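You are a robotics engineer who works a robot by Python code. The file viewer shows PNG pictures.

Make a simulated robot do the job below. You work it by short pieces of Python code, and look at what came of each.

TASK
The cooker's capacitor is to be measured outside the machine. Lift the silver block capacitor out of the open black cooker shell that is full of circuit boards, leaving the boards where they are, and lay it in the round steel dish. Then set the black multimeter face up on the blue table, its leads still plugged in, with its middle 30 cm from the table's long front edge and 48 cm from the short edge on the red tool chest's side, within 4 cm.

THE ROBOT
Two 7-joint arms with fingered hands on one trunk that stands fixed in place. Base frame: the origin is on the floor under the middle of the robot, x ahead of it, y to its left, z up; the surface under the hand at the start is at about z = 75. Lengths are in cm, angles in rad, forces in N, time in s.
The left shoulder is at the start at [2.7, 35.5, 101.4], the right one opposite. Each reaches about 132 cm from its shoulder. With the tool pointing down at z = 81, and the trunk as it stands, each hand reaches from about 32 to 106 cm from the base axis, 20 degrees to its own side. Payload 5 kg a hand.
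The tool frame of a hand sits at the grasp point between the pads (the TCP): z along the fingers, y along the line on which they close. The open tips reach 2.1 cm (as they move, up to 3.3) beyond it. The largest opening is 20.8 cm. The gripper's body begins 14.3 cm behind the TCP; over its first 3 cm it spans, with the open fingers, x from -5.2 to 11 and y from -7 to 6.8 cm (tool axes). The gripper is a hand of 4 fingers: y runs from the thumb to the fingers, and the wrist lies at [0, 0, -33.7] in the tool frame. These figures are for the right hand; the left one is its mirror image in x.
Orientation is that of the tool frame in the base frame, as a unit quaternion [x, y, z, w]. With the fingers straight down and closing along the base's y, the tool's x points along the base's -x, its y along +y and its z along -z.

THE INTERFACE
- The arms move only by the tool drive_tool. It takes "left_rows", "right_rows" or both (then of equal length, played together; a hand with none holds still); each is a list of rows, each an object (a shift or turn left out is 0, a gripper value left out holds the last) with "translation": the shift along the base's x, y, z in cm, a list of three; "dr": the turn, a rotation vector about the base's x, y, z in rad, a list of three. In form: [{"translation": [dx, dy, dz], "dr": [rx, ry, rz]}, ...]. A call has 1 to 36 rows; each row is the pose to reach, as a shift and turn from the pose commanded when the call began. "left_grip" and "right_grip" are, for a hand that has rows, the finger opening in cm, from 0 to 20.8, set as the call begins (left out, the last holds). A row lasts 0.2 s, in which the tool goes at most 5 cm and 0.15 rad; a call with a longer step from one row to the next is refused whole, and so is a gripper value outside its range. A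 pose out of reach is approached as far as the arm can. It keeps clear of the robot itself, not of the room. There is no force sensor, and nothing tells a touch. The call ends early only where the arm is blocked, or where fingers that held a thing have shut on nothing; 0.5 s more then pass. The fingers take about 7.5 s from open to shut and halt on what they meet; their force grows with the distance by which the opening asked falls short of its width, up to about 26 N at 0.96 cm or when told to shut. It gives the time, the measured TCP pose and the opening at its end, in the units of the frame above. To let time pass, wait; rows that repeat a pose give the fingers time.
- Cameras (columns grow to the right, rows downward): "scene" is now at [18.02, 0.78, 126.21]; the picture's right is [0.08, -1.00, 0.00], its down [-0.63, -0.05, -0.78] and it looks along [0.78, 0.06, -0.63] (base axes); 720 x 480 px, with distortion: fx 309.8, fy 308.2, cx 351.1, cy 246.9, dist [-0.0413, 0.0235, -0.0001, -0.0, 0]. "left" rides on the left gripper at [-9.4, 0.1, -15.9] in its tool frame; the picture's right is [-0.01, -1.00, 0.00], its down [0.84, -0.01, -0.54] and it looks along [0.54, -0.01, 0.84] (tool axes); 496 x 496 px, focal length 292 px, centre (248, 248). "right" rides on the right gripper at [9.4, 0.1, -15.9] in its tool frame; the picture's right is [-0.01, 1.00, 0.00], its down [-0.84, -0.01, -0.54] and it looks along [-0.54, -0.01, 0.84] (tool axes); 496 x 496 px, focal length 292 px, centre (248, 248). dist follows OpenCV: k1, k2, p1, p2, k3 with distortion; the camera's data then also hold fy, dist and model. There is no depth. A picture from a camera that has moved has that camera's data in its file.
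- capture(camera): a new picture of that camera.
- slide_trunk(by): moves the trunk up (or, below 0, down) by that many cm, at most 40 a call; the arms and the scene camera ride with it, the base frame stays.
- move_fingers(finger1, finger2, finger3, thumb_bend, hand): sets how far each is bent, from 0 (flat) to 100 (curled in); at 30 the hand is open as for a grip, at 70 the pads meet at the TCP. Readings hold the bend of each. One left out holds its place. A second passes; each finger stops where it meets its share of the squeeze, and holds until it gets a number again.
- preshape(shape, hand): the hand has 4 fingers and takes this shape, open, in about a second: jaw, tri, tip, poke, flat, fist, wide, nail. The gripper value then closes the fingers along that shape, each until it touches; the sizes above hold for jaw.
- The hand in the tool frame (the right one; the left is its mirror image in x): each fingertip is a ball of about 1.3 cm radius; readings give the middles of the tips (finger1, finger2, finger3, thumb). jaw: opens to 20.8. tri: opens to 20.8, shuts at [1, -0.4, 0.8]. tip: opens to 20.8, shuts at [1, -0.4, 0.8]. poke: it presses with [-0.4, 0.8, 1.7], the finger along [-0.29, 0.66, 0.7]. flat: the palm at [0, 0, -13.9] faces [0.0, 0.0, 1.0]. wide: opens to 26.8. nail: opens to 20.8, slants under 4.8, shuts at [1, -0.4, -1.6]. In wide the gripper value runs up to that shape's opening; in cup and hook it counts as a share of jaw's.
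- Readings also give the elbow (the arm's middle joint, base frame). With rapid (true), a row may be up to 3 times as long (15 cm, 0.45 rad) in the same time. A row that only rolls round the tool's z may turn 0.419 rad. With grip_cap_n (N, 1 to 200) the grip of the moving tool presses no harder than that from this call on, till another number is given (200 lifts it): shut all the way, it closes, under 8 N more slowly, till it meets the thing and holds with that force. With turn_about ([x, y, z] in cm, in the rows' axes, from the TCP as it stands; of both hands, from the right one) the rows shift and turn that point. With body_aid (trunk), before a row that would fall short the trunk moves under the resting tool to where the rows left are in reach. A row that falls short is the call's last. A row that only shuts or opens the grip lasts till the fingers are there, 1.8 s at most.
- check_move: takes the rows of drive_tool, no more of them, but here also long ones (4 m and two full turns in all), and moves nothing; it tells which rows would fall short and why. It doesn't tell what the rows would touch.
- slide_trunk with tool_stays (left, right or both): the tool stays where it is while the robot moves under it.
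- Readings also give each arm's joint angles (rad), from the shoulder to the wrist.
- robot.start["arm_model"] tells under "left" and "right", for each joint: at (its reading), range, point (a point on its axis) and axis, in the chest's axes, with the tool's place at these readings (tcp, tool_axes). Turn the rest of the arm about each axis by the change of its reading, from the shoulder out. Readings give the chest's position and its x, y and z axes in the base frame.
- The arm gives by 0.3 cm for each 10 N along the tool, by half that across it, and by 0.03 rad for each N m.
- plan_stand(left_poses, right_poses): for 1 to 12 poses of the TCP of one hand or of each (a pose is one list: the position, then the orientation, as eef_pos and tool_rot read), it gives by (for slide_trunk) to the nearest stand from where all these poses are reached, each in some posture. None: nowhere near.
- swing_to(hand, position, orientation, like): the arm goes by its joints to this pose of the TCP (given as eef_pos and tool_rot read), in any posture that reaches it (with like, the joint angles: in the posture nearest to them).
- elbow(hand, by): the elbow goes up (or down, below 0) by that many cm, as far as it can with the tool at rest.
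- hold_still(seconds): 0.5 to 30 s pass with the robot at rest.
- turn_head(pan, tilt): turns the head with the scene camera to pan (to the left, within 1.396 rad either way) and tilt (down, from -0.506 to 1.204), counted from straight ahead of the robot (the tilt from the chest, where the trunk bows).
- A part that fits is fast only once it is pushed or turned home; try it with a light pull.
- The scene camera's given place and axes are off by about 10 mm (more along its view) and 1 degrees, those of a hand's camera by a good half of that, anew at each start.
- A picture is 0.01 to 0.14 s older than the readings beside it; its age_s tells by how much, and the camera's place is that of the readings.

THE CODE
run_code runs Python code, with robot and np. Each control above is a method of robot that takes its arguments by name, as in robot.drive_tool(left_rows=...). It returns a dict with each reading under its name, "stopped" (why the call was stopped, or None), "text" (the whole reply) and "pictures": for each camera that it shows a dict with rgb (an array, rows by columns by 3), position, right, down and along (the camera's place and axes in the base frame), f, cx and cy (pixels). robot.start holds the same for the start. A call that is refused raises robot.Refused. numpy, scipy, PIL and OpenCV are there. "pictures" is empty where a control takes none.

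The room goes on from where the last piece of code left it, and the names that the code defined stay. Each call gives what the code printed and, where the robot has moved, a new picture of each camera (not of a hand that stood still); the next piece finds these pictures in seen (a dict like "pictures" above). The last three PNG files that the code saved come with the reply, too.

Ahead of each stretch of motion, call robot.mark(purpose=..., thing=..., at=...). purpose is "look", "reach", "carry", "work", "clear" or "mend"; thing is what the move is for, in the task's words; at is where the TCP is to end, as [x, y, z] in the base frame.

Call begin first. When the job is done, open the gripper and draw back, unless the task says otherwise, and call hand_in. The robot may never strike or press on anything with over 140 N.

Request:
begin()

```text
The code runs in /workdir/runs/start0.
time: 0.0
left_eef_pos: [59.5, 31.66, 98.09]
left_tool_rot: [-0.01, 1.0, 0.0, -0.001]
left_width: 20.77
left_shape: jaw
left_bend: [30.0, 30.0, 30.0, 30.0]
left_fingertips: [[-2.95, 11.82, 0.78], [2.88, 11.75, 0.76], [2.93, -11.68, 0.8], [-2.82, -11.69, 0.78]]
left_joint angles: [1.812, 0.787, -1.206, 1.861, -1.253, 2.011, -0.377]
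left_elbow: [40.1, 69.28, 110.91]
right_eef_pos: [54.86, -15.75, 98.35]
right_tool_rot: [-0.011, 1.0, -0.001, 0.0]
right_width: 20.78
right_shape: jaw
right_bend: [30.0, 30.0, 30.0, 30.0]
right_fingertips: [[2.87, 11.55, 0.92], [-2.87, 11.58, 0.94], [-2.89, -11.58, 0.92], [2.87, -11.65, 0.85]]
right_joint angles: [1.773, 0.508, -1.129, 1.887, 1.908, -2.011, -0.103]
right_elbow: [47.86, -57.29, 111.13]
trunk travel left (down, up): [-39.2, 22.9]
chest position: [0.67, -0.02, 101.51]
chest axes: [[0.9996, 0.0, -0.029], [0.0, 1.0, 0.0], [0.029, 0.0, 0.9996]]
head pan, tilt: [0.08, 0.679]
at 0 s; pictures: scene, right, left
```

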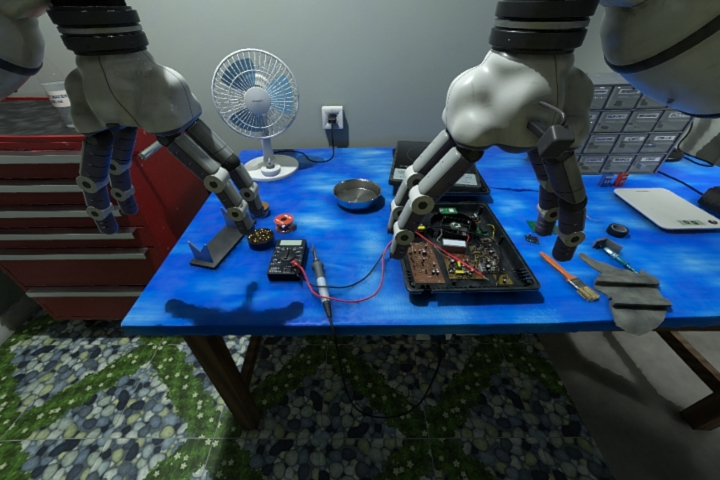

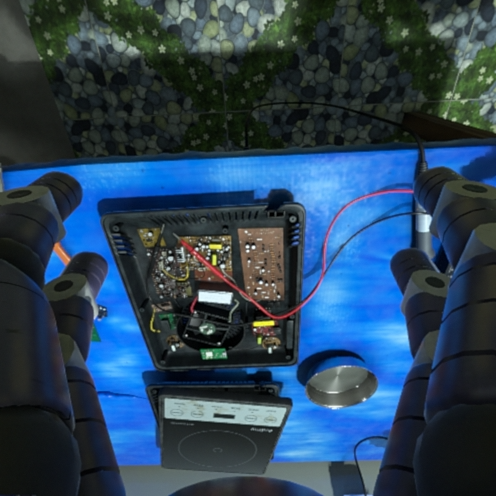

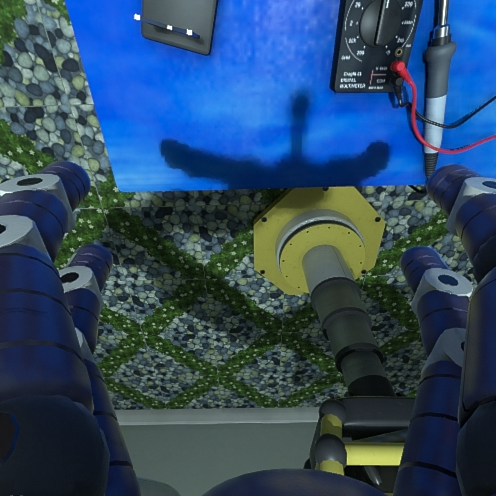

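```python
from PIL import Image
import cv2, os
S=robot.start
print(S.keys())
for k,p in S['pictures'].items():
    print(k,{a:(b if a!='rgb' else b.shape) for a,b in p.items()})
print(S['arm_model'])
def crop(p,box,sc,name):
    im=Image.fromarray(p['rgb']).crop(box)
    im=im.resize((int(im.width*sc),int(im.height*sc)),Image.BICUBIC); im.save(name)
P0=S['pictures']
crop(P0['scene'],(380,170,580,310),6,'a.png')
crop(P0['right'],(90,180,330,390),5,'b.png')
crop(P0['scene'],(160,150,420,340),5,'c.png')
print(os.listdir('.'))
```

```text
dict_keys(['stopped', 'text', 'time', 'left_eef_pos', 'left_tool_rot', 'left_width', 'left_shape', 'left_bend', 'left_fingertips', 'left_joint angles', 'left_elbow', 'right_eef_pos', 'right_tool_rot', 'right_width', 'right_shape', 'right_bend', 'right_fingertips', 'right_joint angles', 'right_elbow', 'trunk travel left (down, up)', 'chest position', 'chest axes', 'head pan, tilt', 'pictures', 'arm_model'])
scene {'position': array([ 18.02,   0.78, 126.21]), 'right': array([ 0.0804, -0.9968,  0.    ]), 'down': array([-0.6255, -0.0504, -0.7786]), 'along': array([ 0.7761,  0.0626, -0.6275]), 'f': 309.8, 'cx': 351.1, 'cy': 246.9, 'fy': 308.2, 'dist': array([-0.0413,  0.0235, -0.0001, -0.    ,  0.    ]), 'model': 'radial', 'age_s': 0.026, 'rgb': (480, 720, 3)}
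right {'position': array([ 45.47, -15.69, 114.18]), 'right': array([-6.7e-03,  1.0e+00,  3.0e-04]), 'down': array([0.8425, 0.0055, 0.5386]), 'along': array([ 0.5386,  0.0038, -0.8425]), 'f': 292.0, 'cx': 248.0, 'cy': 248.0, 'age_s': 0.044, 'rgb': (496, 496, 3)}
left {'position': array([ 68.98,  31.94, 114.03]), 'right': array([ 0.035 , -0.9994, -0.0012]), 'down': array([-0.843 , -0.0302,  0.5371]), 'along': array([-0.5368, -0.0178, -0.8435]), 'f': 292.0, 'cx': 248.0, 'cy': 248.0, 'age_s': 0.028, 'rgb': (496, 496, 3)}
{'left': {'at': [1.812, 0.78679, -1.20567, 1.86087, -1.25367, 2.00992, -0.37647], 'range': [[-1.15192, 2.96706], [-0.40143, 2.56563], [-2.56563, 2.56563], [0.03491, 2.51327], [-2.86234, 2.86234], [-2.00713, 2.00713], [-3.00197, 3.00197]], 'point': [[2.0, 26.86, 0.0], [2.0, 35.53, 0.0], [12.49, 46.36, 2.58], [39.02, 69.16, 10.47], [47.13, 58.42, 18.16], [57.94, 31.73, 32.08], [58.09, 31.73, 26.59]], 'axis': [[0.0, -1.0, 0.0], [-0.2388, 0.0, 0.9711], [-0.6857, -0.7081, -0.1686], [0.4685, -0.2521, -0.8467], [-0.3377, 0.8345, -0.4353], [0.9218, 0.3868, 0.0266], [-0.0289, 0.0002, 0.9996]], 'slides': [False, False, False, False, False, False, False], 'tcp': [58.91, 31.72, -1.62], 'tool_axes': [[-0.9994, -0.0207, -0.0289], [-0.0207, 0.9998, -0.0008], [0.0289, -0.0002, -0.9996]]}, 'right': {'at': [1.77395, 0.50807, -1.12958, 1.88618, 1.90677, -2.00992, -0.10332], 'range': [[-1.15192, 2.96706], [-0.40143, 2.56563], [-2.56563, 2.56563], [0.03491, 2.51327], [-2.86234, 2.86234], [-2.00713, 2.00713], [-3.00197, 3.00197]], 'point': [[2.0, -26.86, 0.0], [2.0, -35.53, 0.0], [15.09, -42.97, 2.69], [46.89, -57.39, 10.87], [51.25, -44.62, 18.51], [53.24, -15.77, 32.17], [53.4, -15.77, 26.68]], 'axis': [[0.0, -1.0, 0.0], [0.2017, 0.0, -0.9794], [0.8557, -0.4865, 0.1762], [-0.3859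, -0.3731, 0.8437], [0.0623, 0.9019, 0.4273], [0.9962, -0.0823, 0.0284], [0.0285, 0.0002, -0.9996]], 'slides': [False, False, False, False, False, False, False], 'tcp': [54.2, -15.76, -1.53], 'tool_axes': [[-0.9994, -0.021, -0.0285], [-0.021, 0.9998, -0.0004], [0.0285, 0.0002, -0.9996]]}}
['now.json', '.link', '.new', 'a.png', '.mark', 'c.png', '.shown', 'printed.txt', 'pics', 'b.png']
at 0 s; pictures: a.png, b.png, c.png
```

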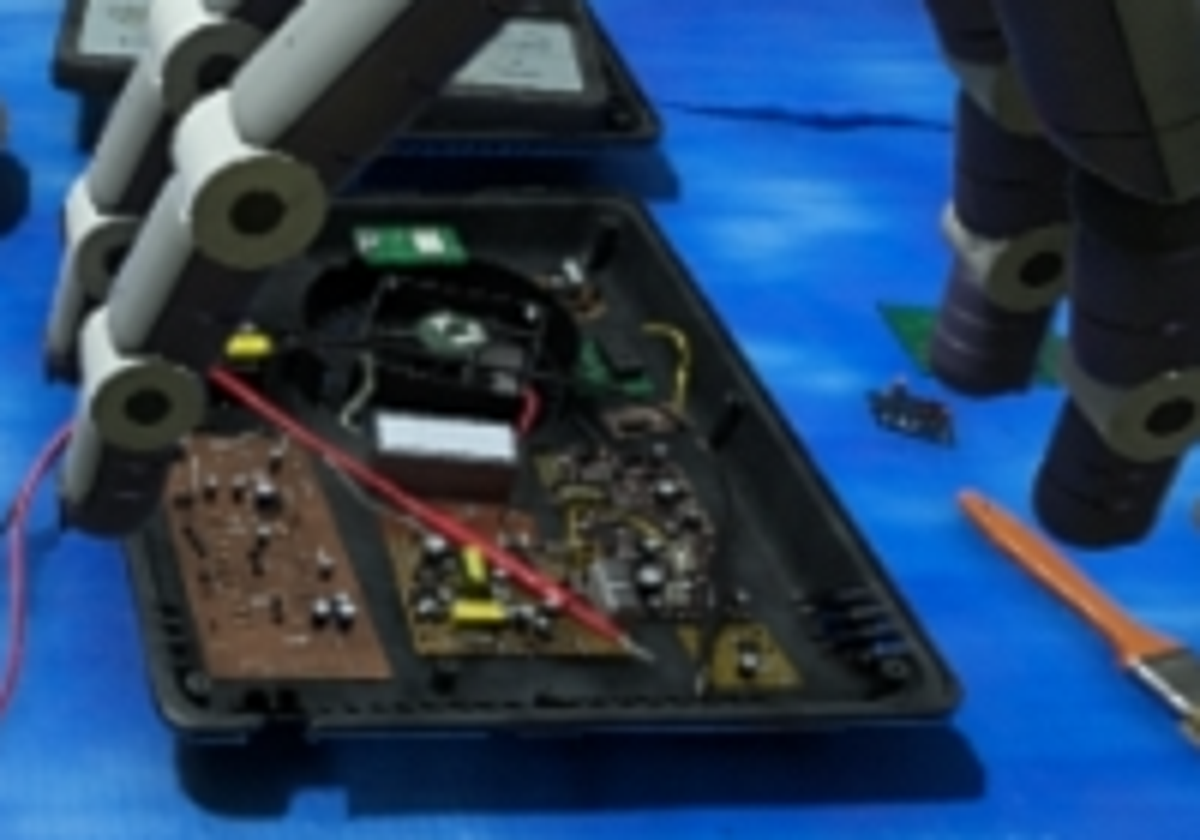

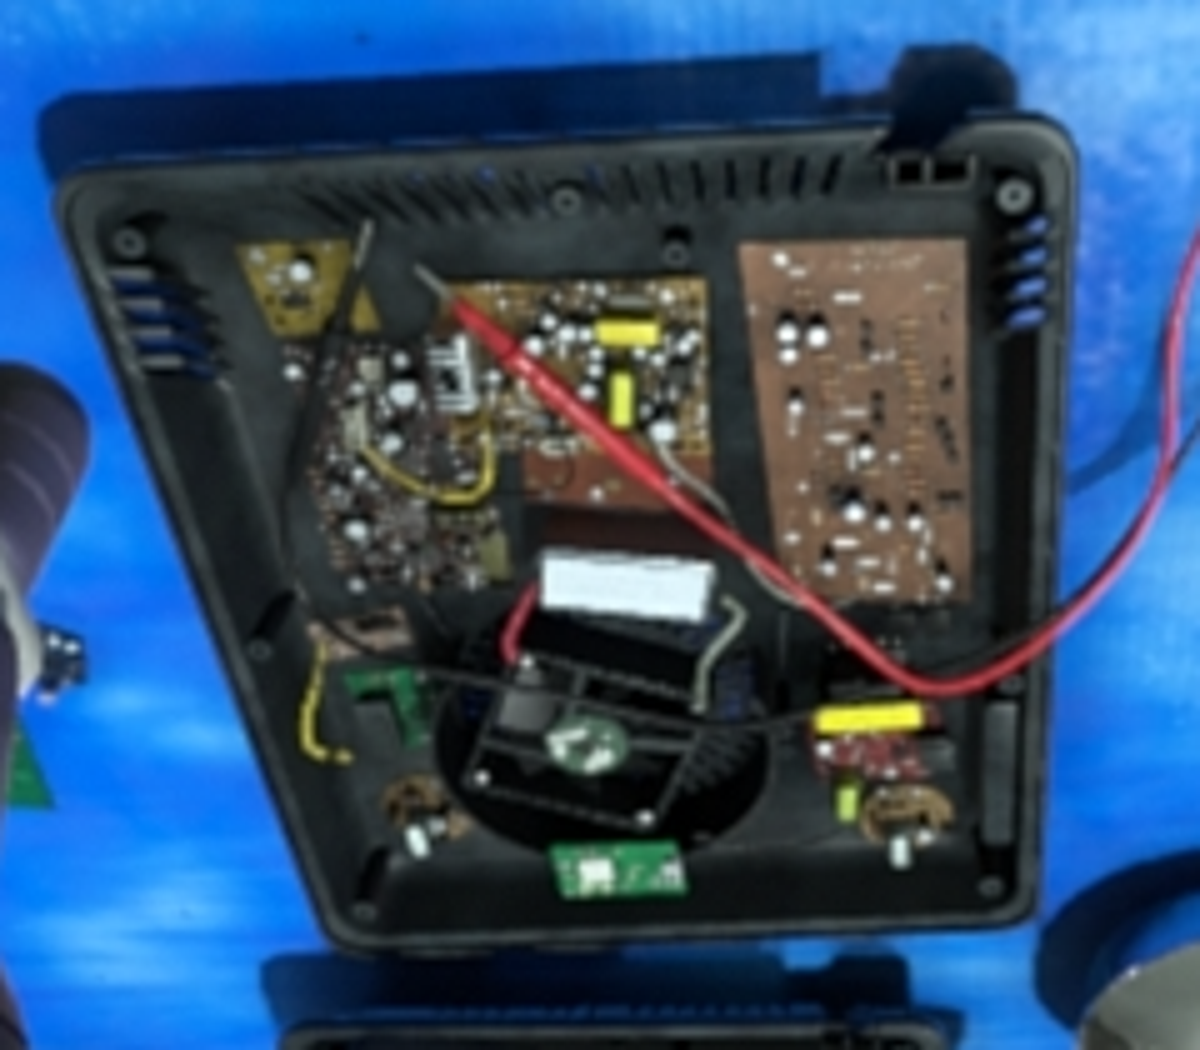

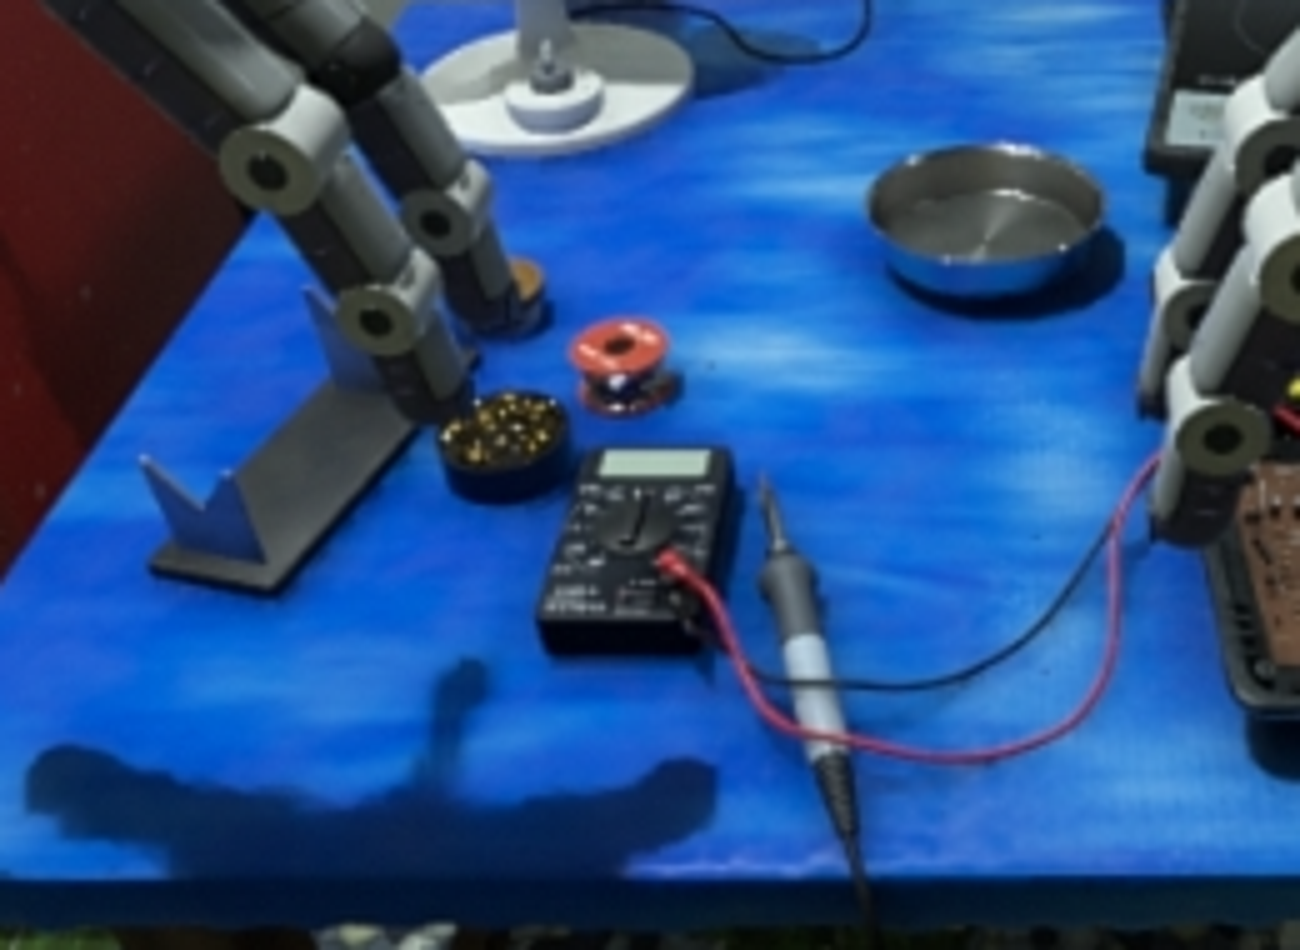

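```python
def ray(p,u,v):
    fx=p['f']; fy=p.get('fy',fx)
    if 'dist' in p:
        K=np.array([[fx,0,p['cx']],[0,fy,p['cy']],[0,0,1]])
        x,y=cv2.undistortPoints(np.array([[[u,v]]],float),K,np.array(p['dist'],float))[0,0]
    else:
        x=(u-p['cx'])/fx; y=(v-p['cy'])/fy
    d=x*np.array(p['right'])+y*np.array(p['down'])+np.array(p['along'])
    return np.array(p['position'],float), d/np.linalg.norm(d)
def onz(p,u,v,z):
    o,d=ray(p,u,v); return o+d*(z-o[2])/d[2]
def proj(p,X):
    X=np.array(X,float)-p['position']
    x=X@p['right']/(X@p['along']); y=X@p['down']/(X@p['along'])
    if 'dist' in p:
        k1,k2,p1,p2,k3=p['dist']; r2=x*x+y*y
        s=1+k1*r2+k2*r2*r2+k3*r2**3
        x,y=x*s+2*p1*x*y+p2*(r2+2*x*x), y*s+p1*(r2+2*y*y)+2*p2*x*y
    return np.stack([p['f']*x+p['cx'],p.get('fy',p['f'])*y+p['cy']],-1)
def tri(*obs):
    A=np.zeros((3,3));b=np.zeros(3);R=[]
    for p,u,v in obs:
        o,d=ray(p,u,v); M=np.eye(3)-np.outer(d,d); A+=M;b+=M@o;R.append((o,M))
    X=np.linalg.solve(A,b)
    return X.round(2),[round(float(np.linalg.norm(M@(X-o))),2) for o,M in R]
np.set_printoptions(suppress=True,precision=3)
sc,rc,lc=P0['scene'],P0['right'],P0['left']
A=lambda x,y:(sc,380+x/6-.5,170+y/6-.5)
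B=lambda x,y:(rc,90+x/5-.5,180+y/5-.5)
C=lambda x,y:(sc,160+x/5-.5,150+y/5-.5)
print('cap top corners')
print(tri(A(376,411),B(707,622)))
print(tri(A(516,428),B(541,606)))
print(tri(A(517,463),B(542,549)))
print(tri(A(378,449),B(714,564)))
print('brown board',tri(A(211,676),B(968,239)),tri(A(392,678),B(739,241)))
print('yellow',tri(A(478,611),B(627,331)))
print('fan hub',tri(A(450,333),B(587,745)))
print('probe tip',tri(A(652,660),B(417,266)))
print('green',tri(A(429,241),B(597,873)))
print('post',tri(A(893,665),B(129,242)),tri(A(195,683),B(1014,194)))
print('dish',tri((sc,357,190.5),(rc,341,386)))
for u,v in [(121,325),(200,325),(400,324),(600,321),(719,316),(160,266),(211,192),(241,151),(390,148)]:
    print((u,v),onz(sc,u,v,75))
for u,v in [(118,191),(400,186),(64,0)]:
    print('L',(u,v),onz(lc,u,v,75))
for u,v in [(5,165),(250,151),(490,138)]:
    print('R',(u,v),onz(rc,u,v,75))
crop(lc,(300,0,496,200),5,'a.png')
crop(rc,(280,120,496,430),4,'b.png')
crop(sc,(100,130,420,350),4,'c.png')
```

```text
cap top corners
(array([ 78.79, -17.34,  80.23]), [1.21, 1.21])
(array([ 76.58, -22.22,  81.63]), [1.09, 1.09])
(array([ 74.3 , -21.89,  81.67]), [1.17, 1.17])
(array([ 76.21, -17.04,  80.33]), [1.19, 1.19])
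brown board (array([66.  , -9.85, 77.65]), [0.91, 0.91]) (array([ 65.55, -16.25,  78.58]), [0.98, 0.98])
yellow (array([ 67.36, -19.27,  80.42]), [1.0, 1.0])
fan hub (array([ 84.71, -21.49,  80.13]), [1.34, 1.34])
probe tip (array([ 64.57, -24.43,  81.42]), [0.91, 0.91])
green (array([ 91.52, -21.63,  80.33]), [1.43, 1.43])
post (array([ 61.82, -30.15,  84.72]), [0.63, 0.63]) (array([63.65, -8.92, 79.53]), [0.97, 0.97])
dish (array([107.01,   5.81,  76.68]), [1.06, 1.06])
(121, 325) [52.281 50.408 75.   ]
(200, 325) [53.706 34.286 75.   ]
(400, 324) [57.335 -5.937 75.   ]
(600, 321) [ 61.13  -47.104  75.   ]
(719, 316) [ 64.577 -72.09   75.   ]
(160, 266) [70.001 52.428 75.   ]
(211, 192) [107.473  56.052  75.   ]
(241, 151) [144.084  58.976  75.   ]
(390, 148) [152.379  -5.597  75.   ]
L (118, 191) [53.01  49.772 75.   ]
L (400, 186) [55.147 10.285 75.   ]
L (64, 0) [73.701 51.099 75.   ]
R (5, 165) [ 57.458 -48.343  75.   ]
R (250, 151) [ 55.393 -15.352  75.   ]
R (490, 138) [53.555 15.443 75.   ]
at 0 s; pictures: a.png, b.png, c.png
```

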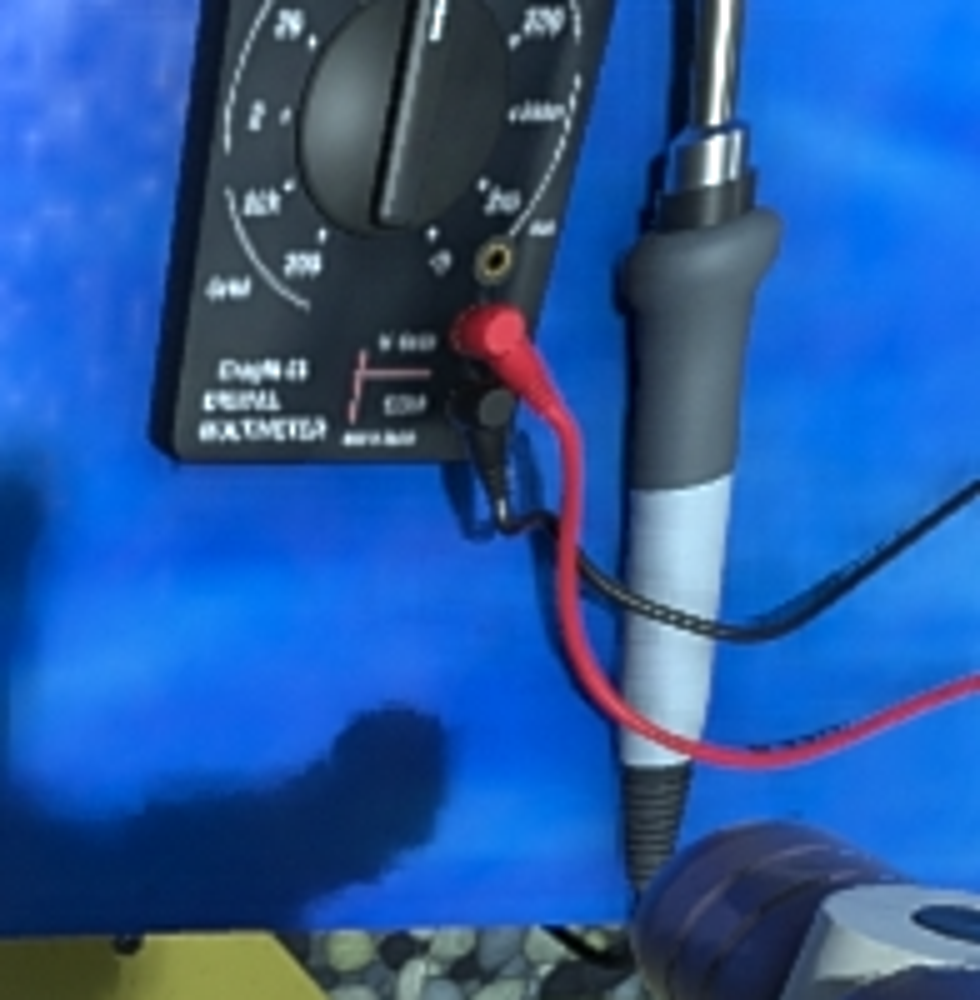

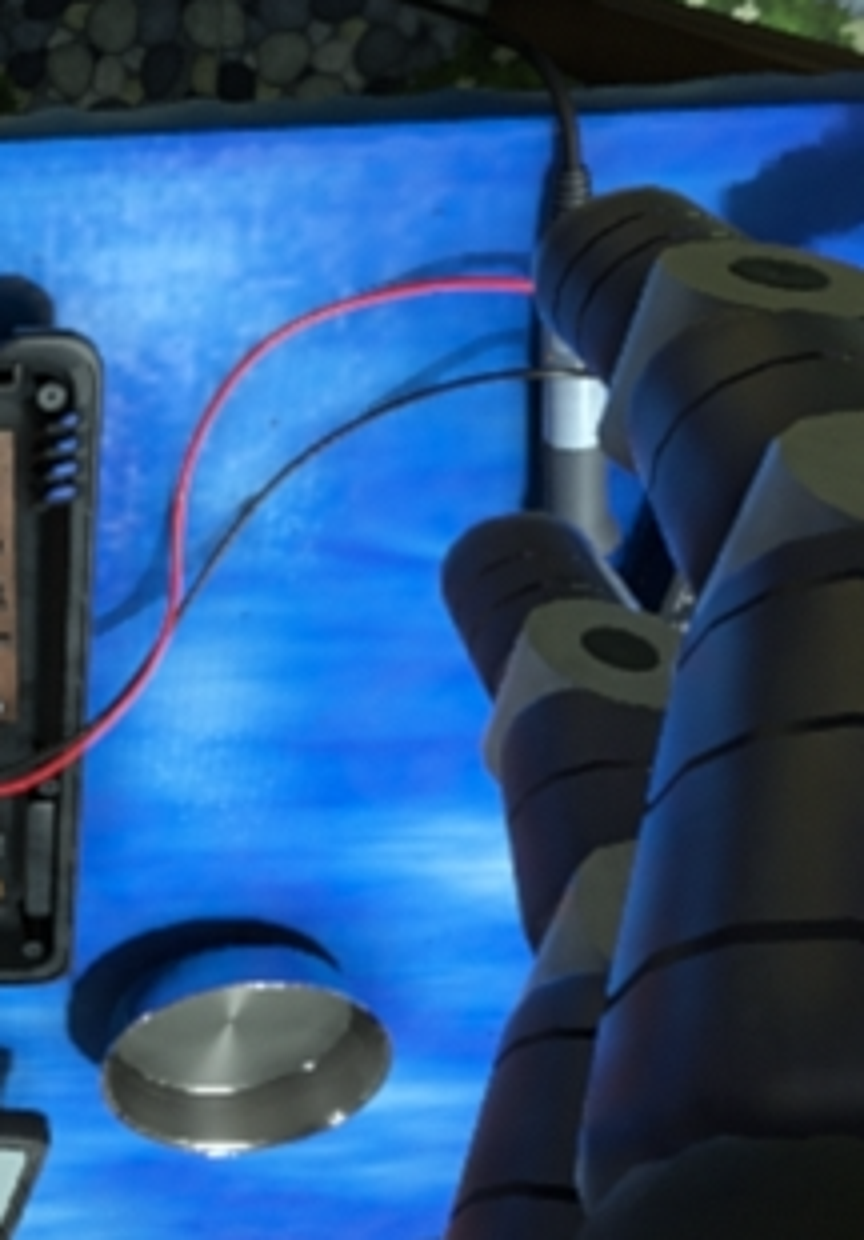

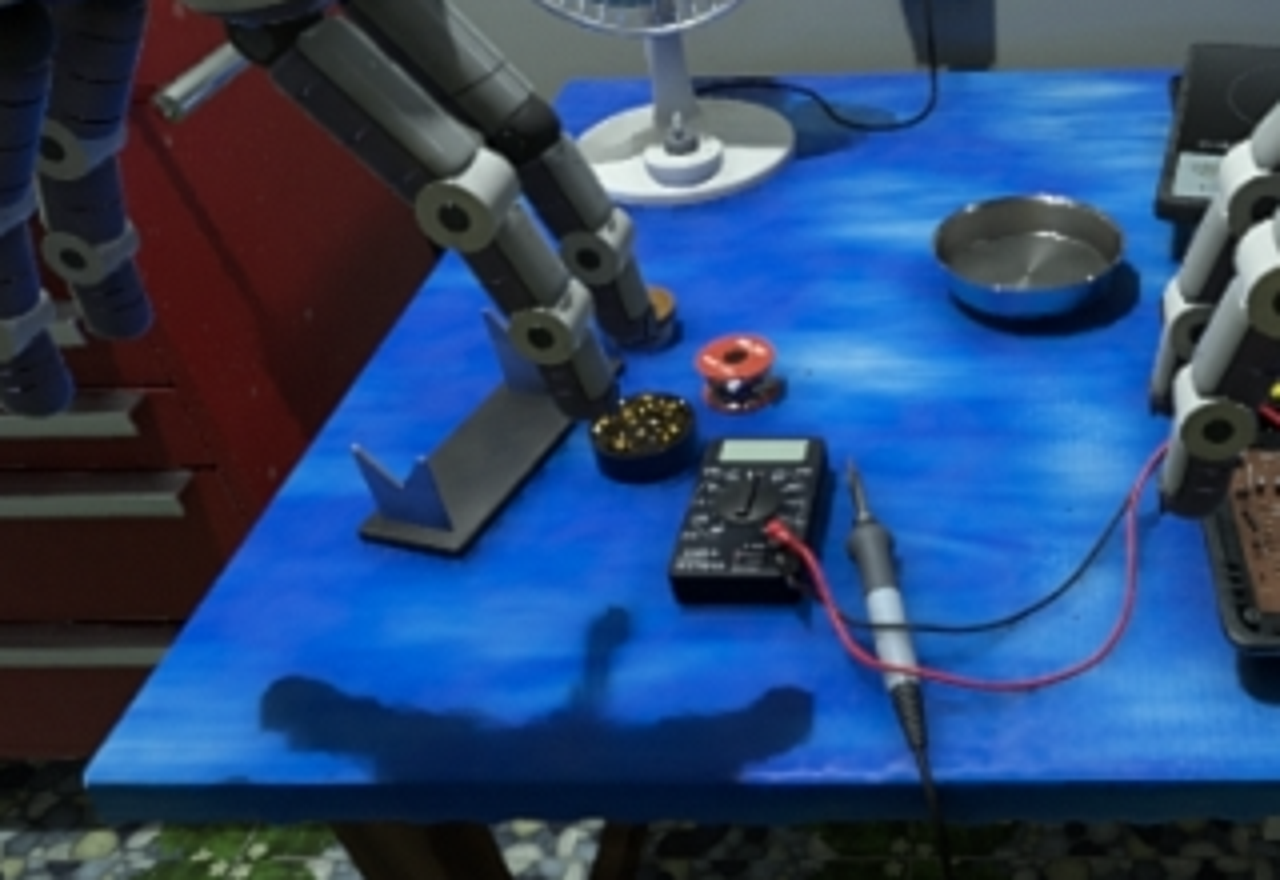

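```python
from scipy.spatial.transform import Rotation as Rot
from PIL import ImageDraw
def tips(r,h):
    R=Rot.from_quat(r[h+'_tool_rot']); return R.apply(np.array(r[h+'_fingertips']))+np.array(r[h+'_eef_pos'])
def over(p,box,s,name,pts=(),rad=None,lines=(),gamma=1):
    a=p['rgb']
    if gamma!=1: a=(255*(a/255.)**gamma).astype(np.uint8)
    im=Image.fromarray(a).crop(box); im=im.resize((int(im.width*s),int(im.height*s)),Image.BICUBIC)
    d=ImageDraw.Draw(im)
    f=lambda X:tuple((proj(p,X)+.5-np.array(box[:2]))*s)
    for X in pts:
        u,v=f(X); r=3 if rad is None else rad*p['f']/((np.array(X)-p['position'])@p['along'])*s
        d.ellipse([u-r,v-r,u+r,v+r],outline=(0,255,0))
    for L in lines:
        d.line([f(X) for X in L],fill=(255,255,0))
    im.save(name)
over(sc,(60,100,620,280),2.5,'a.png',list(tips(S,'left'))+list(tips(S,'right')),1.3,gamma=.7)
over(rc,(0,0,496,496),2,'b.png',tips(S,'right'),1.3,gamma=.7)
over(lc,(0,0,496,496),2,'c.png',tips(S,'left'),1.3,gamma=.7)
```

```text
at 0 s; pictures: a.png, b.png, c.png
```

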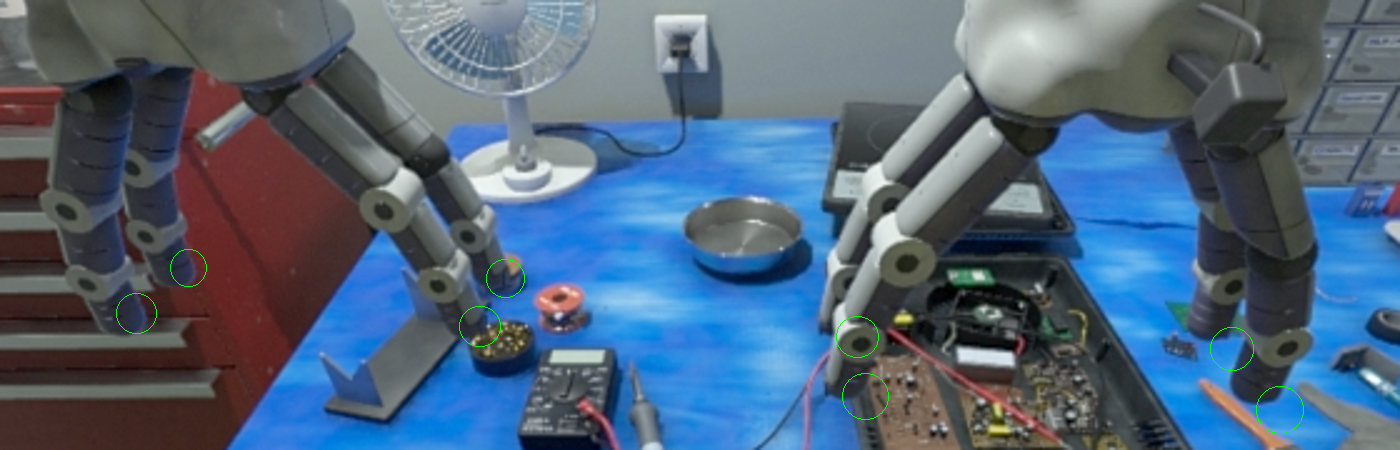

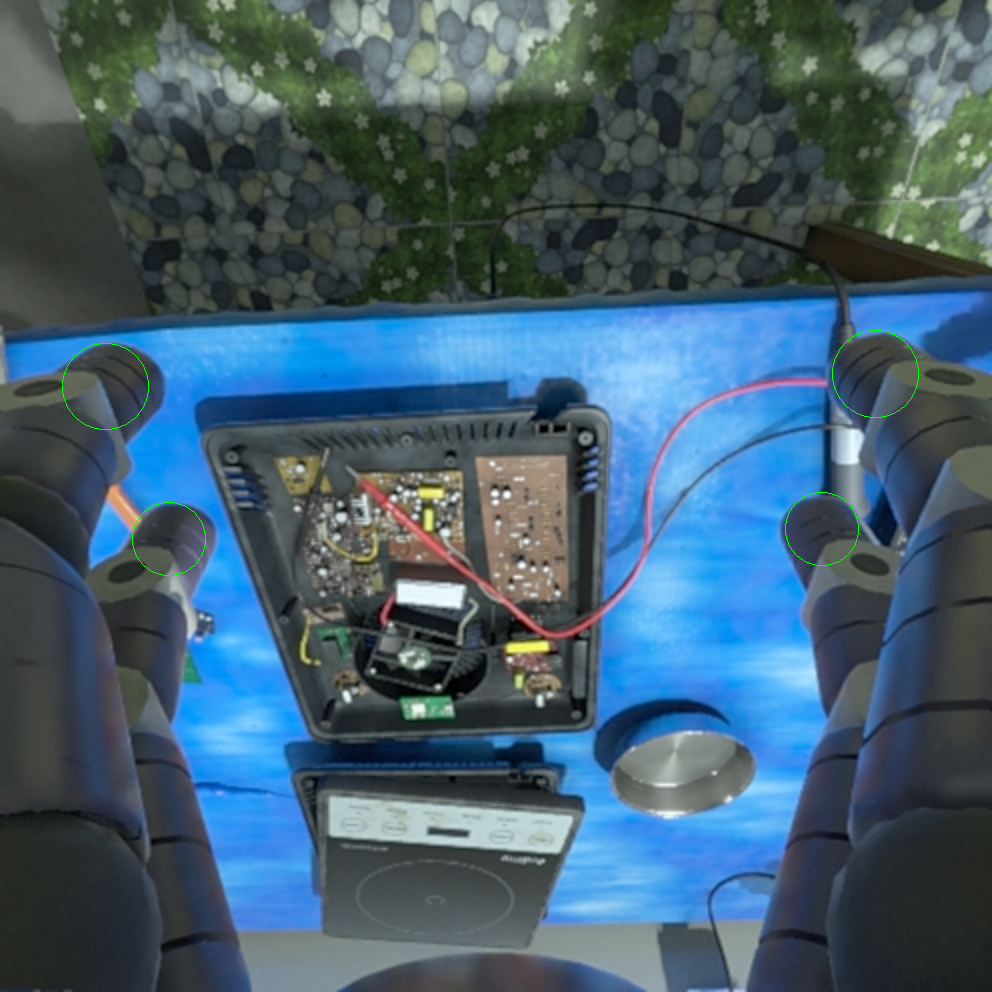

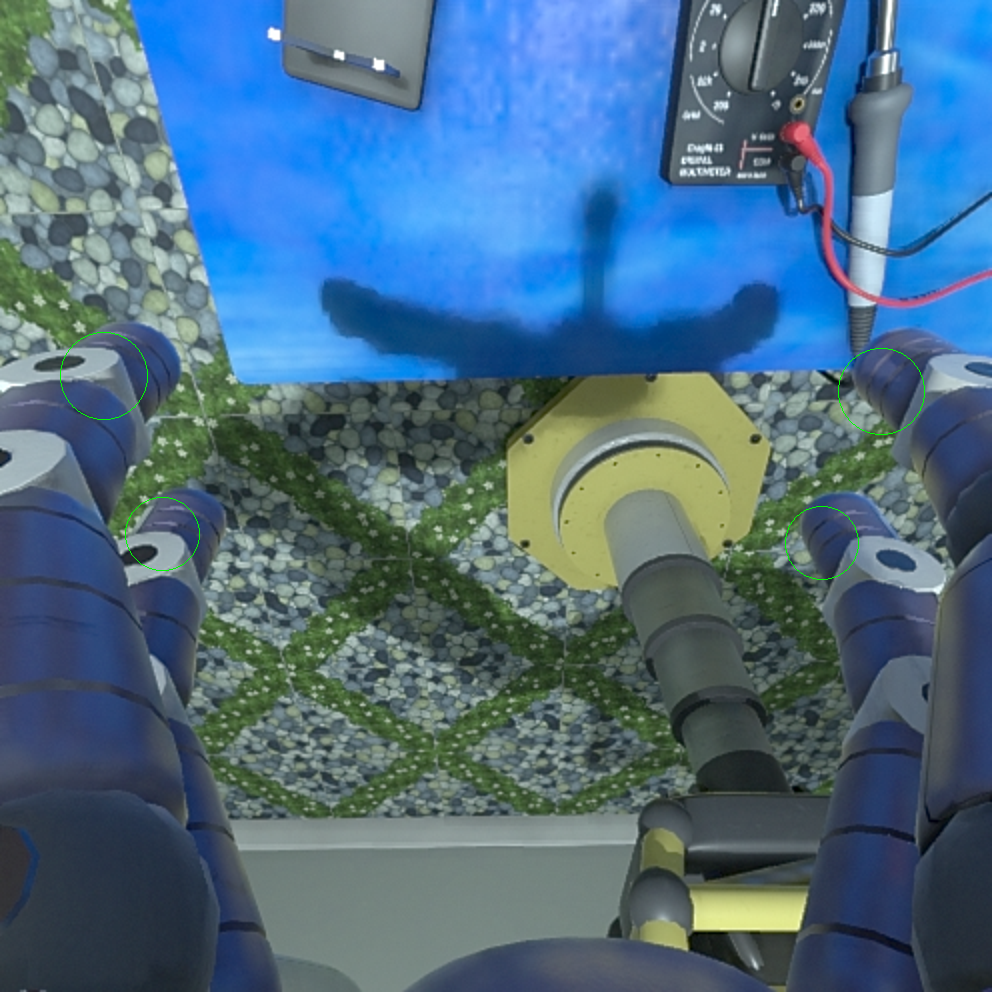

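```python
from scipy.optimize import least_squares
def corr(p,e):
    M=np.array([p['right'],p['down'],p['along']],float).T
    U,_,Vt=np.linalg.svd(M); M=U@Vt
    q=dict(p); q['position']=np.array(p['position'],float)+M@e[:3]
    M2=M@Rot.from_rotvec(e[3:6]).as_matrix()
    q['right'],q['down'],q['along']=M2.T
    return q
PIC={'s0':('scene',sc),'r0':('right',rc),'l0':('left',lc)}
def cr(n,x0,y0,s): return lambda x,y:(n,x0+x/s-.5,y0+y/s-.5)
A=cr('s0',380,170,6);B=cr('r0',90,180,5);C=cr('s0',160,150,5);L=cr('l0',300,0,5);B2=cr('r0',280,120,4);C2=cr('s0',100,130,4)
A3=cr('s0',60,100,2.5);R2=cr('r0',0,0,2);L2=cr('l0',0,0,2)
PT={'cap_fl':[A(376,411),B(707,622)],'cap_fr':[A(516,428),B(541,606)],'cap_nr':[A(517,463),B(542,549)],'cap_nl':[A(378,449),B(714,564)],
'brown_nl':[A(211,676),B(968,239)],'brown_nr':[A(392,678),B(739,241)],'yel':[A(478,611),B(627,331)],'hub':[A(450,333),B(587,745)],'ptip':[A(652,660),B(417,266)],
'green':[A(429,241),B(597,873)],'post_r':[A(893,665),B(129,242)],'post_l':[A(195,683),B(1014,194)],
'dish_c':[C(985,257),B2(230,1025)],
'iron_a':[C(803,638),L(682,483),B2(573,448)],
'iron_b':[C(828,757),L(657,768)],
'met_nl':[C(538,617),L(176,460)],'redplug':[C(668,560),L(500,330)],
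'stand1':[C(144,458),L2(274,34)],'stand2':[C(229,470),L2(378,65)],'stand3':[C(270,586),L2(416,106)],
'hob':[A3(905,133),R2(435,899)]}
PT.pop('hob')
tl,tr=tips(S,'left'),tips(S,'right')
KN=[]
for X,o in zip(tr,[A3(848,378),A3(838,320),A3(1212,320),A3(1256,379)]): KN.append((X,o,2.5))
print(proj(sc,tl),proj(sc,tr))
for X,o in zip(tl,[A3(175,265),A3(122,313),A3(470,322),A3(497,274)]): KN.append((X,o,2.5))
for X in tr:
    u,v=proj(rc,X); KN.append((X,('r0',u+1.5,v+1),2))
for X in tl:
    u,v=proj(lc,X); KN.append((X,('l0',u+10.5,v+(-4.5 if u<248 else -8)),2))
FRONT=[C2(84,783),C2(400,782),C2(800,781),C2(1270,780),L2(236,383),L2(560,376),L2(810,370),B2(10,140),B2(500,119),B2(840,104),R2(40,338),R2(300,323)]
LEFT=[C2(84,783),C2(250,530),C2(440,253),C2(566,82),L2(236,383),L2(129,0)]
def solve(PT,KN,verbose=True):
    names=list(PT)
    X0=[tri(*[(PIC[n][1],u,v) for n,u,v in PT[k]])[0] for k in names]
    x0=np.r_[np.zeros(18),75,53,50,0.06,np.ravel(X0)]
    def cams(x):
        E={'scene':x[:6],'right':x[6:12],'left':x[12:18]}
        return E,{n:corr(p,E[c]) for n,(c,p) in PIC.items()}
    def res(x):
        E,Cm=cams(x); r=[]
        r+=list(x[:6]/np.r_[1,1,1.5,[.0175]*3]); r+=list(x[6:12]/np.r_[.5,.5,.7,[.01]*3]); r+=list(x[12:18]/np.r_[.5,.5,.7,[.01]*3])
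        z,cx,cy,a=x[18:22]; r.append((z-75)/.4)
        for i,k in enumerate(names):
            for n,u,v in PT[k]: r+=list((proj(Cm[n],x[22+3*i:25+3*i])-[u,v])/.7)
        for X,(n,u,v),s in KN: r+=list((proj(Cm[n],X)-[u,v])/s)
        for n,u,v in FRONT: r.append((onz(Cm[n],u,v,z)[:2]-[cx,cy])@[np.cos(a),np.sin(a)]/.2)
        for n,u,v in LEFT: r.append((onz(Cm[n],u,v,z)[:2]-[cx,cy])@[-np.sin(a),np.cos(a)]/.25)
        return np.array(r)
    o=least_squares(res,x0,loss='soft_l1',x_scale='jac'); x=o.x
    sd=np.sqrt(np.diag(np.linalg.inv(o.jac.T@o.jac)))
    E,Cm=cams(x)
    W={k:x[22+3*i:25+3*i] for i,k in enumerate(names)}
    if verbose:
        print('cost',o.cost,len(o.fun),len(x)); print(E); print('table',x[18:22],sd[18:22])
        for i,k in enumerate(names): print(k,W[k].round(2),sd[22+3*i:25+3*i].round(2),[round(float(np.linalg.norm(proj(Cm[n],W[k])-[u,v])),1) for n,u,v in PT[k]])
    return E,Cm,W,x[18:22]
E,Cm,W,TB=solve(PT,KN)
```

```text
[[134.809 206.728]
 [113.946 224.931]
 [251.482 230.07 ]
 [261.744 210.907]] [[405.634 258.045]
 [402.552 234.239]
 [552.41  239.135]
 [571.406 263.549]]
cost 18.863321087032 151 82
{'scene': array([ 0.563,  0.226, -0.43 , -0.017,  0.008,  0.026]), 'right': array([-0.31 ,  0.104, -0.051,  0.008,  0.01 , -0.   ]), 'left': array([-0.736,  0.399, -0.037,  0.001,  0.002,  0.005])}
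table [74.515 52.416 50.768  0.055] [0.265 0.218 0.298 0.004]
cap_fl [ 78.4  -18.07  78.99] [0.8  0.21 0.78] [0.2, 0.1]
cap_fr [ 77.54 -23.4   79.13] [0.99 0.34 0.99] [0.6, 0.4]
cap_nr [ 75.56 -23.21  78.75] [0.81 0.3  0.85] [0.2, 0.1]
cap_nl [ 76.09 -17.8   78.84] [0.72 0.2  0.74] [0.3, 0.2]
brown_nl [ 65.63 -10.31  76.44] [0.36 0.15 0.51] [0.2, 0.2]
brown_nr [ 65.83 -17.01  76.34] [0.4  0.17 0.57] [0.1, 0.0]
yel [ 68.08 -20.29  77.74] [0.48 0.2  0.64] [0.1, 0.1]
hub [ 84.52 -22.37  78.63] [1.25 0.35 1.06] [0.3, 0.2]
ptip [ 66.2  -26.29  77.3 ] [0.48 0.3  0.69] [0.0, 0.0]
green [ 89.53 -22.15  80.06] [1.55 0.37 1.15] [0.5, 0.3]
post_r [ 64.48 -33.54  79.12] [0.46 0.44 0.69] [0.8, 0.4]
post_l [63.26 -9.4  78.37] [0.33 0.15 0.49] [0.5, 0.3]
dish_c [101.9    4.14  75.75] [1.19 0.33 0.89] [2.4, 0.5]
iron_a [66.1  10.67 76.39] [0.19 0.16 0.28] [0.7, 0.7, 1.2]
iron_b [59.57  8.78 76.23] [0.18 0.16 0.27] [0.1, 0.0]
met_nl [66.2  22.75 77.31] [0.16 0.13 0.28] [0.0, 0.0]
redplug [68.86 16.92 78.78] [0.16 0.18 0.33] [1.0, 0.3]
stand1 [71.74 42.5  81.53] [0.19 0.19 0.35] [0.1, 0.0]
stand2 [70.78 37.96 81.69] [0.17 0.15 0.33] [0.6, 0.2]
stand3 [69.4  37.03 75.66] [0.2  0.17 0.37] [0.5, 0.2]
at 0 s; pictures: none, as the robot has not moved
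```

```python
R_DOWN=Rot.from_quat([0,1,0,0])
def ori(yaw_deg,lean=None):
    R=Rot.from_euler('z',yaw_deg,degrees=True)*R_DOWN
    if lean is not None: R=Rot.from_rotvec(lean)*R
    return R
CMD={h:(np.array(S[h+'_eef_pos']),Rot.from_quat(S[h+'_tool_rot'])) for h in('left','right')}
def row(h,p,R):
    p0,R0=CMD[h]; return {'translation':[float(v) for v in np.array(p)-p0],'dr':[float(v) for v in (R*R0.inv()).as_rotvec()]}
for yaw in(83,-97):
    rows=[row('right',p,ori(yaw)) for p in([77,-20.6,90],[77,-20.6,78.5],[77,-20.6,90],[102,4,88],[102,4,77.5])]
    print(yaw,robot.check_move(right_rows=rows)['text'])
for yaw in(0,):
    rows=[row('left',p,ori(yaw)) for p in([73,19.5,90],[73,19.5,77],[73,19.5,88],[85,4.5,88],[85,4.5,77])]
    print(yaw,robot.check_move(left_rows=rows)['text'])
z,cx,cy,a=TB
ex=np.array([np.cos(a),np.sin(a)]);ey=np.array([np.sin(a),-np.cos(a)])
print('target',np.array([cx,cy])+30*ex+48*ey)
s0=Cm['s0'];r0=Cm['r0'];l0=Cm['l0']
for q in[(538,617),(700,617),(733,447),(592,448)]: print('meter',onz(s0,*C(*q)[1:],77.3))
for q in[(866,205),(1105,205),(985,143),(985,268)]: print('dish rim',onz(s0,*C(*q)[1:],78.5))
for q in[(100,1085),(392,1055),(270,983),(220,1153)]: print('dish rim r',onz(r0,*B2(*q)[1:],78.5))
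for q in[(762,472),(790,570),(850,835)]: print('iron',onz(s0,*C(*q)[1:],75.8))
for q in[(440,435),(570,425),(505,395),(505,470)]: print('tin',onz(s0,*C(*q)[1:],77.5))
for q in[(620,347)]: print('spool',onz(s0,*C(*q)[1:],78))
```

```text
83 right hand would fall short: row 4, 5 (row 4: the arm is stretched; short by 12.0 cm and 0.0 rad; no clear posture reaches the last pose from here; it does with the tool turned by [0.314, -0.419, 0.0] rad about the base axes; with body_aid the robot looks for a place from which the rows are in reach)
right fingertips at the last pose, as now bent (base frame): [[90.1, 2.5, 76.6], [90.9, 8.3, 76.6], [113.9, 5.4, 76.6], [113.3, -0.3, 76.7]]
-97 right hand would fall short: row 4, 5 (row 4: the arm is stretched; short by 12.0 cm and 0.0 rad; no clear posture reaches the last pose from here; it does with the tool turned by [0.314, -0.419, 0.0] rad about the base axes; with body_aid the robot looks for a place from which the rows are in reach)
right fingertips at the last pose, as now bent (base frame): [[113.9, 5.4, 76.6], [113.2, -0.3, 76.6], [90.1, 2.5, 76.6], [90.8, 8.3, 76.7]]
0 every row is in reach
left fingertips at the last pose, as now bent (base frame): [[88.0, 16.3, 76.2], [82.2, 16.3, 76.2], [82.2, -7.1, 76.2], [88.0, -7.1, 76.2]]
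target [84.989  4.475]
meter [66.214 22.751 77.3  ]
meter [66.541 15.383 77.3  ]
meter [78.928 15.987 77.3  ]
meter [78.569 23.25  77.3  ]
dish rim [101.866  11.457  78.5  ]
dish rim [102.329  -3.303  78.5  ]
dish rim [110.315   4.454  78.5  ]
dish rim [94.725  3.768 78.5  ]
dish rim r [103.15   -3.178  78.5  ]
dish rim r [100.543  11.538  78.5  ]
dish rim r [94.723  4.126 78.5  ]
dish rim r [109.561   4.216  78.5  ]
iron [78.783 14.61  75.8  ]
iron [71.418 12.108 75.8  ]
iron [55.899  7.493 75.8  ]
tin [79.102 31.393 77.5  ]
tin [80.2   24.781 77.5  ]
tin [82.696 28.97  77.5  ]
tin [76.376 27.151 77.5  ]
spool [86.68  23.532 78.   ]
at 0 s; pictures: scene
```

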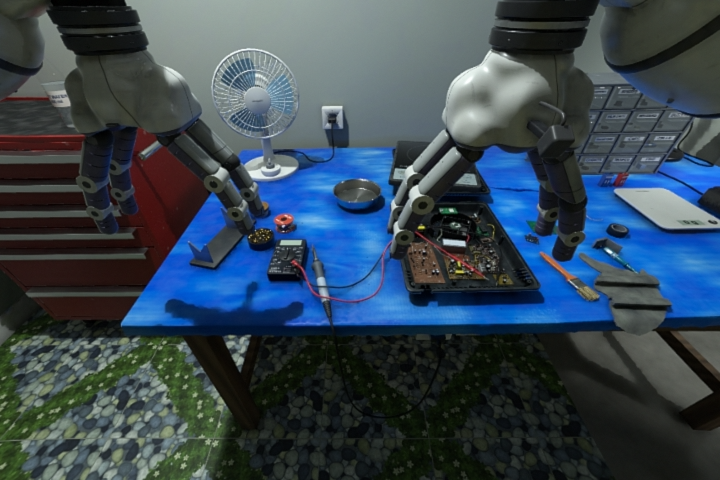

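```python
def ori(yaw,lean=0):
    # lean: fingers point forward (along the yawed +x), about the closing axis
    return Rot.from_euler('z',yaw,degrees=True)*Rot.from_euler('y',-lean,degrees=True)*R_DOWN
print(ori(83,20).as_matrix())
try: print(robot.plan_stand(right_poses=[[102,4,78]+list(ori(23,0).as_quat())]))
except Exception as e: print(e)
for lean in(15,20,23,26,30):
    rows=[row('right',p,ori(y,lean)) for p,y in(([77,-20.6,90],83),([77,-20.6,78.5],83),([77,-20.6,88],83),([102,4,85],23),([102,4,77.5],23))]
    print(lean,robot.check_move(right_rows=rows)['text'])
```

```text
[[-0.115 -0.993  0.042]
 [-0.933  0.122  0.339]
 [-0.342 -0.    -0.94 ]]
{'stopped': None, 'text': 'by: None', 'by': None, 'pictures': {}}
15 right hand would fall short: row 4, 5 (row 4: the arm is stretched; short by 1.5 cm and 0.052 rad; no clear posture reaches the last pose from here; it does with the tool turned by [0.105, -0.244, 0.0] rad about the base axes; with body_aid the robot looks for a place from which the rows are in reach)
right fingertips at the last pose, as now bent (base frame): [[95.1, 13.7, 75.9], [100.3, 15.9, 77.4], [109.3, -5.5, 77.3], [104.2, -7.8, 75.9]]
20 every row is in reach
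right fingertips at the last pose, as now bent (base frame): [[95.3, 13.7, 75.7], [100.3, 15.9, 77.7], [109.3, -5.5, 77.6], [104.3, -7.7, 75.7]]
23 every row is in reach
right fingertips at the last pose, as now bent (base frame): [[95.3, 13.8, 75.6], [100.3, 15.8, 77.8], [109.3, -5.5, 77.8], [104.4, -7.7, 75.6]]
26 every row is in reach
right fingertips at the last pose, as now bent (base frame): [[95.4, 13.8, 75.4], [100.2, 15.8, 78.0], [109.3, -5.5, 77.9], [104.5, -7.7, 75.5]]
30 every row is in reach
right fingertips at the last pose, as now bent (base frame): [[95.6, 13.9, 75.3], [100.2, 15.8, 78.2], [109.3, -5.5, 78.1], [104.6, -7.6, 75.3]]
at 0 s; pictures: scene
```

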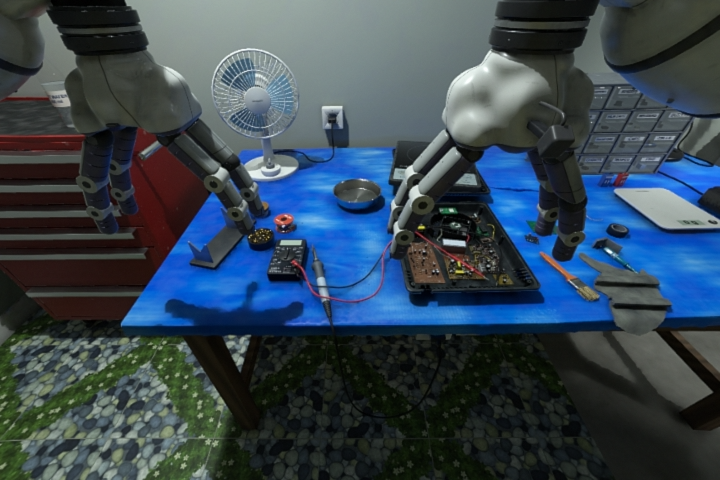

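```python
robot.mark(purpose='reach',thing='silver block capacitor',at=[77,-19.9,79.2])
r=robot.preshape(shape='tip',hand='right'); print(r['text'])
```

```text
time: 0.9
left_eef_pos: [59.5, 31.66, 98.09]
left_tool_rot: [-0.01, 1.0, 0.0, -0.001]
left_width: 20.77
left_shape: jaw
left_bend: [30.0, 30.0, 30.0, 30.0]
left_fingertips: [[-2.95, 11.82, 0.78], [2.88, 11.75, 0.76], [2.93, -11.68, 0.8], [-2.82, -11.69, 0.78]]
left_joint angles: [1.812, 0.787, -1.206, 1.861, -1.253, 2.011, -0.377]
left_elbow: [40.1, 69.28, 110.91]
right_eef_pos: [54.86, -15.75, 98.34]
right_tool_rot: [-0.011, 1.0, -0.001, 0.0]
right_width: 20.78
right_shape: tip
right_bend: [30.0, 30.0, 30.0, 30.0]
right_fingertips: [[2.87, 11.55, 0.92], [-2.87, 11.58, 0.94], [-2.89, -11.58, 0.92], [2.87, -11.65, 0.85]]
right_joint angles: [1.773, 0.508, -1.129, 1.887, 1.908, -2.011, -0.103]
right_elbow: [47.86, -57.29, 111.13]
trunk travel left (down, up): [-39.2, 22.9]
chest position: [0.68, -0.02, 101.51]
chest axes: [[0.9996, 0.0, -0.029], [0.0, 1.0, 0.0], [0.029, 0.0, 0.9996]]
head pan, tilt: [0.08, 0.679]
at 1 s; pictures: scene
```

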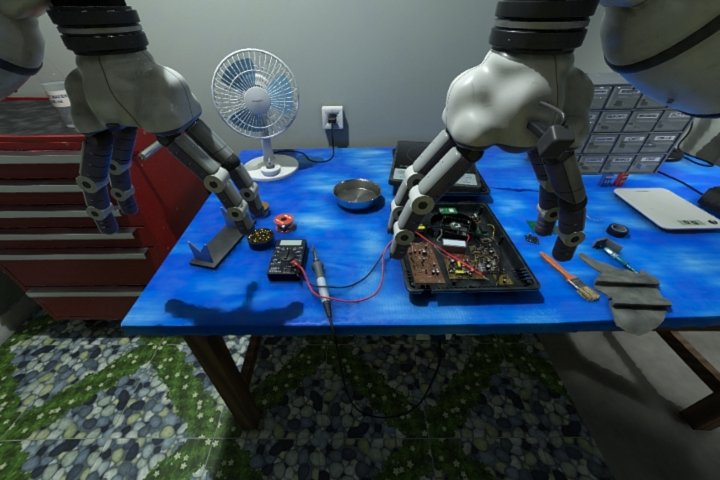

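```python
from scipy.spatial.transform import Slerp
from scipy.interpolate import PchipInterpolator
def mkrows(h,way,n=None,v=3.0,w=0.10):
    ps=[CMD[h][0]]+[np.array(p,float) for p,_ in way]; Rs=[CMD[h][1]]+[R for _,R in way]
    d=[max(np.linalg.norm(ps[i+1]-ps[i])/v,(Rs[i+1]*Rs[i].inv()).magnitude()/w,1e-3) for i in range(len(way))]
    t=np.r_[0,np.cumsum(d)]
    if n is None: n=int(min(36,max(2,np.ceil(t[-1]*1.35))))
    u=np.arange(1,n+1)/n; s=(0.4*u+0.6*(3*u**2-2*u**3))*t[-1]; s=np.clip(s,0,t[-1])
    P=PchipInterpolator(t,np.array(ps))(s); Q=Slerp(t,Rot.concatenate(Rs))(s)
    return [row(h,P[i],Q[i]) for i in range(n)]
def show(r,h):
    print('t',r['time'],'stopped',r['stopped'])
    for k in('eef_pos','tool_rot','width','bend','fingertips','joint angles','elbow'): print(' ',k,r[h+'_'+k])
    print('  tips',tips(r,h).round(2).tolist(),'chest',r['chest position'])
def go(h,way,n=None,grip=None,v=3.0,w=0.10,**kw):
    a={h+'_rows':mkrows(h,way,n,v,w)}
    if grip is not None: a[h+'_grip']=grip
    r=robot.drive_tool(**a,**kw)
    if r['stopped'] is None: CMD[h]=(np.array(way[-1][0],float),way[-1][1])
    else: CMD[h]=(np.array(r[h+'_eef_pos']),Rot.from_quat(r[h+'_tool_rot'])); print(r['text'])
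    show(r,h); return r
r=go('right',[([76.7,-21,89],ori(83,22))],n=30,grip=4.5)
```

```text
t 7.4 stopped None
  eef_pos [76.66, -21.09, 88.88]
  tool_rot [-0.65, 0.735, 0.128, 0.141]
  width 4.56
  bend [61.0, 61.0, 62.0, 61.0]
  fingertips [[2.88, 3.49, 0.84], [-2.88, 3.51, 0.75], [-2.91, -3.43, 0.86], [2.92, -3.63, 0.9]]
  joint angles [1.62, 0.686, -1.223, 1.56, 1.791, -1.606, -2.096]
  elbow [44.25, -65.13, 103.46]
  tips [[72.9, -23.0, 87.04], [73.54, -17.73, 89.28], [80.43, -18.51, 89.15], [79.97, -23.88, 86.94]] chest [0.69, -0.03, 101.46]
at 7 s; pictures: scene, right
```

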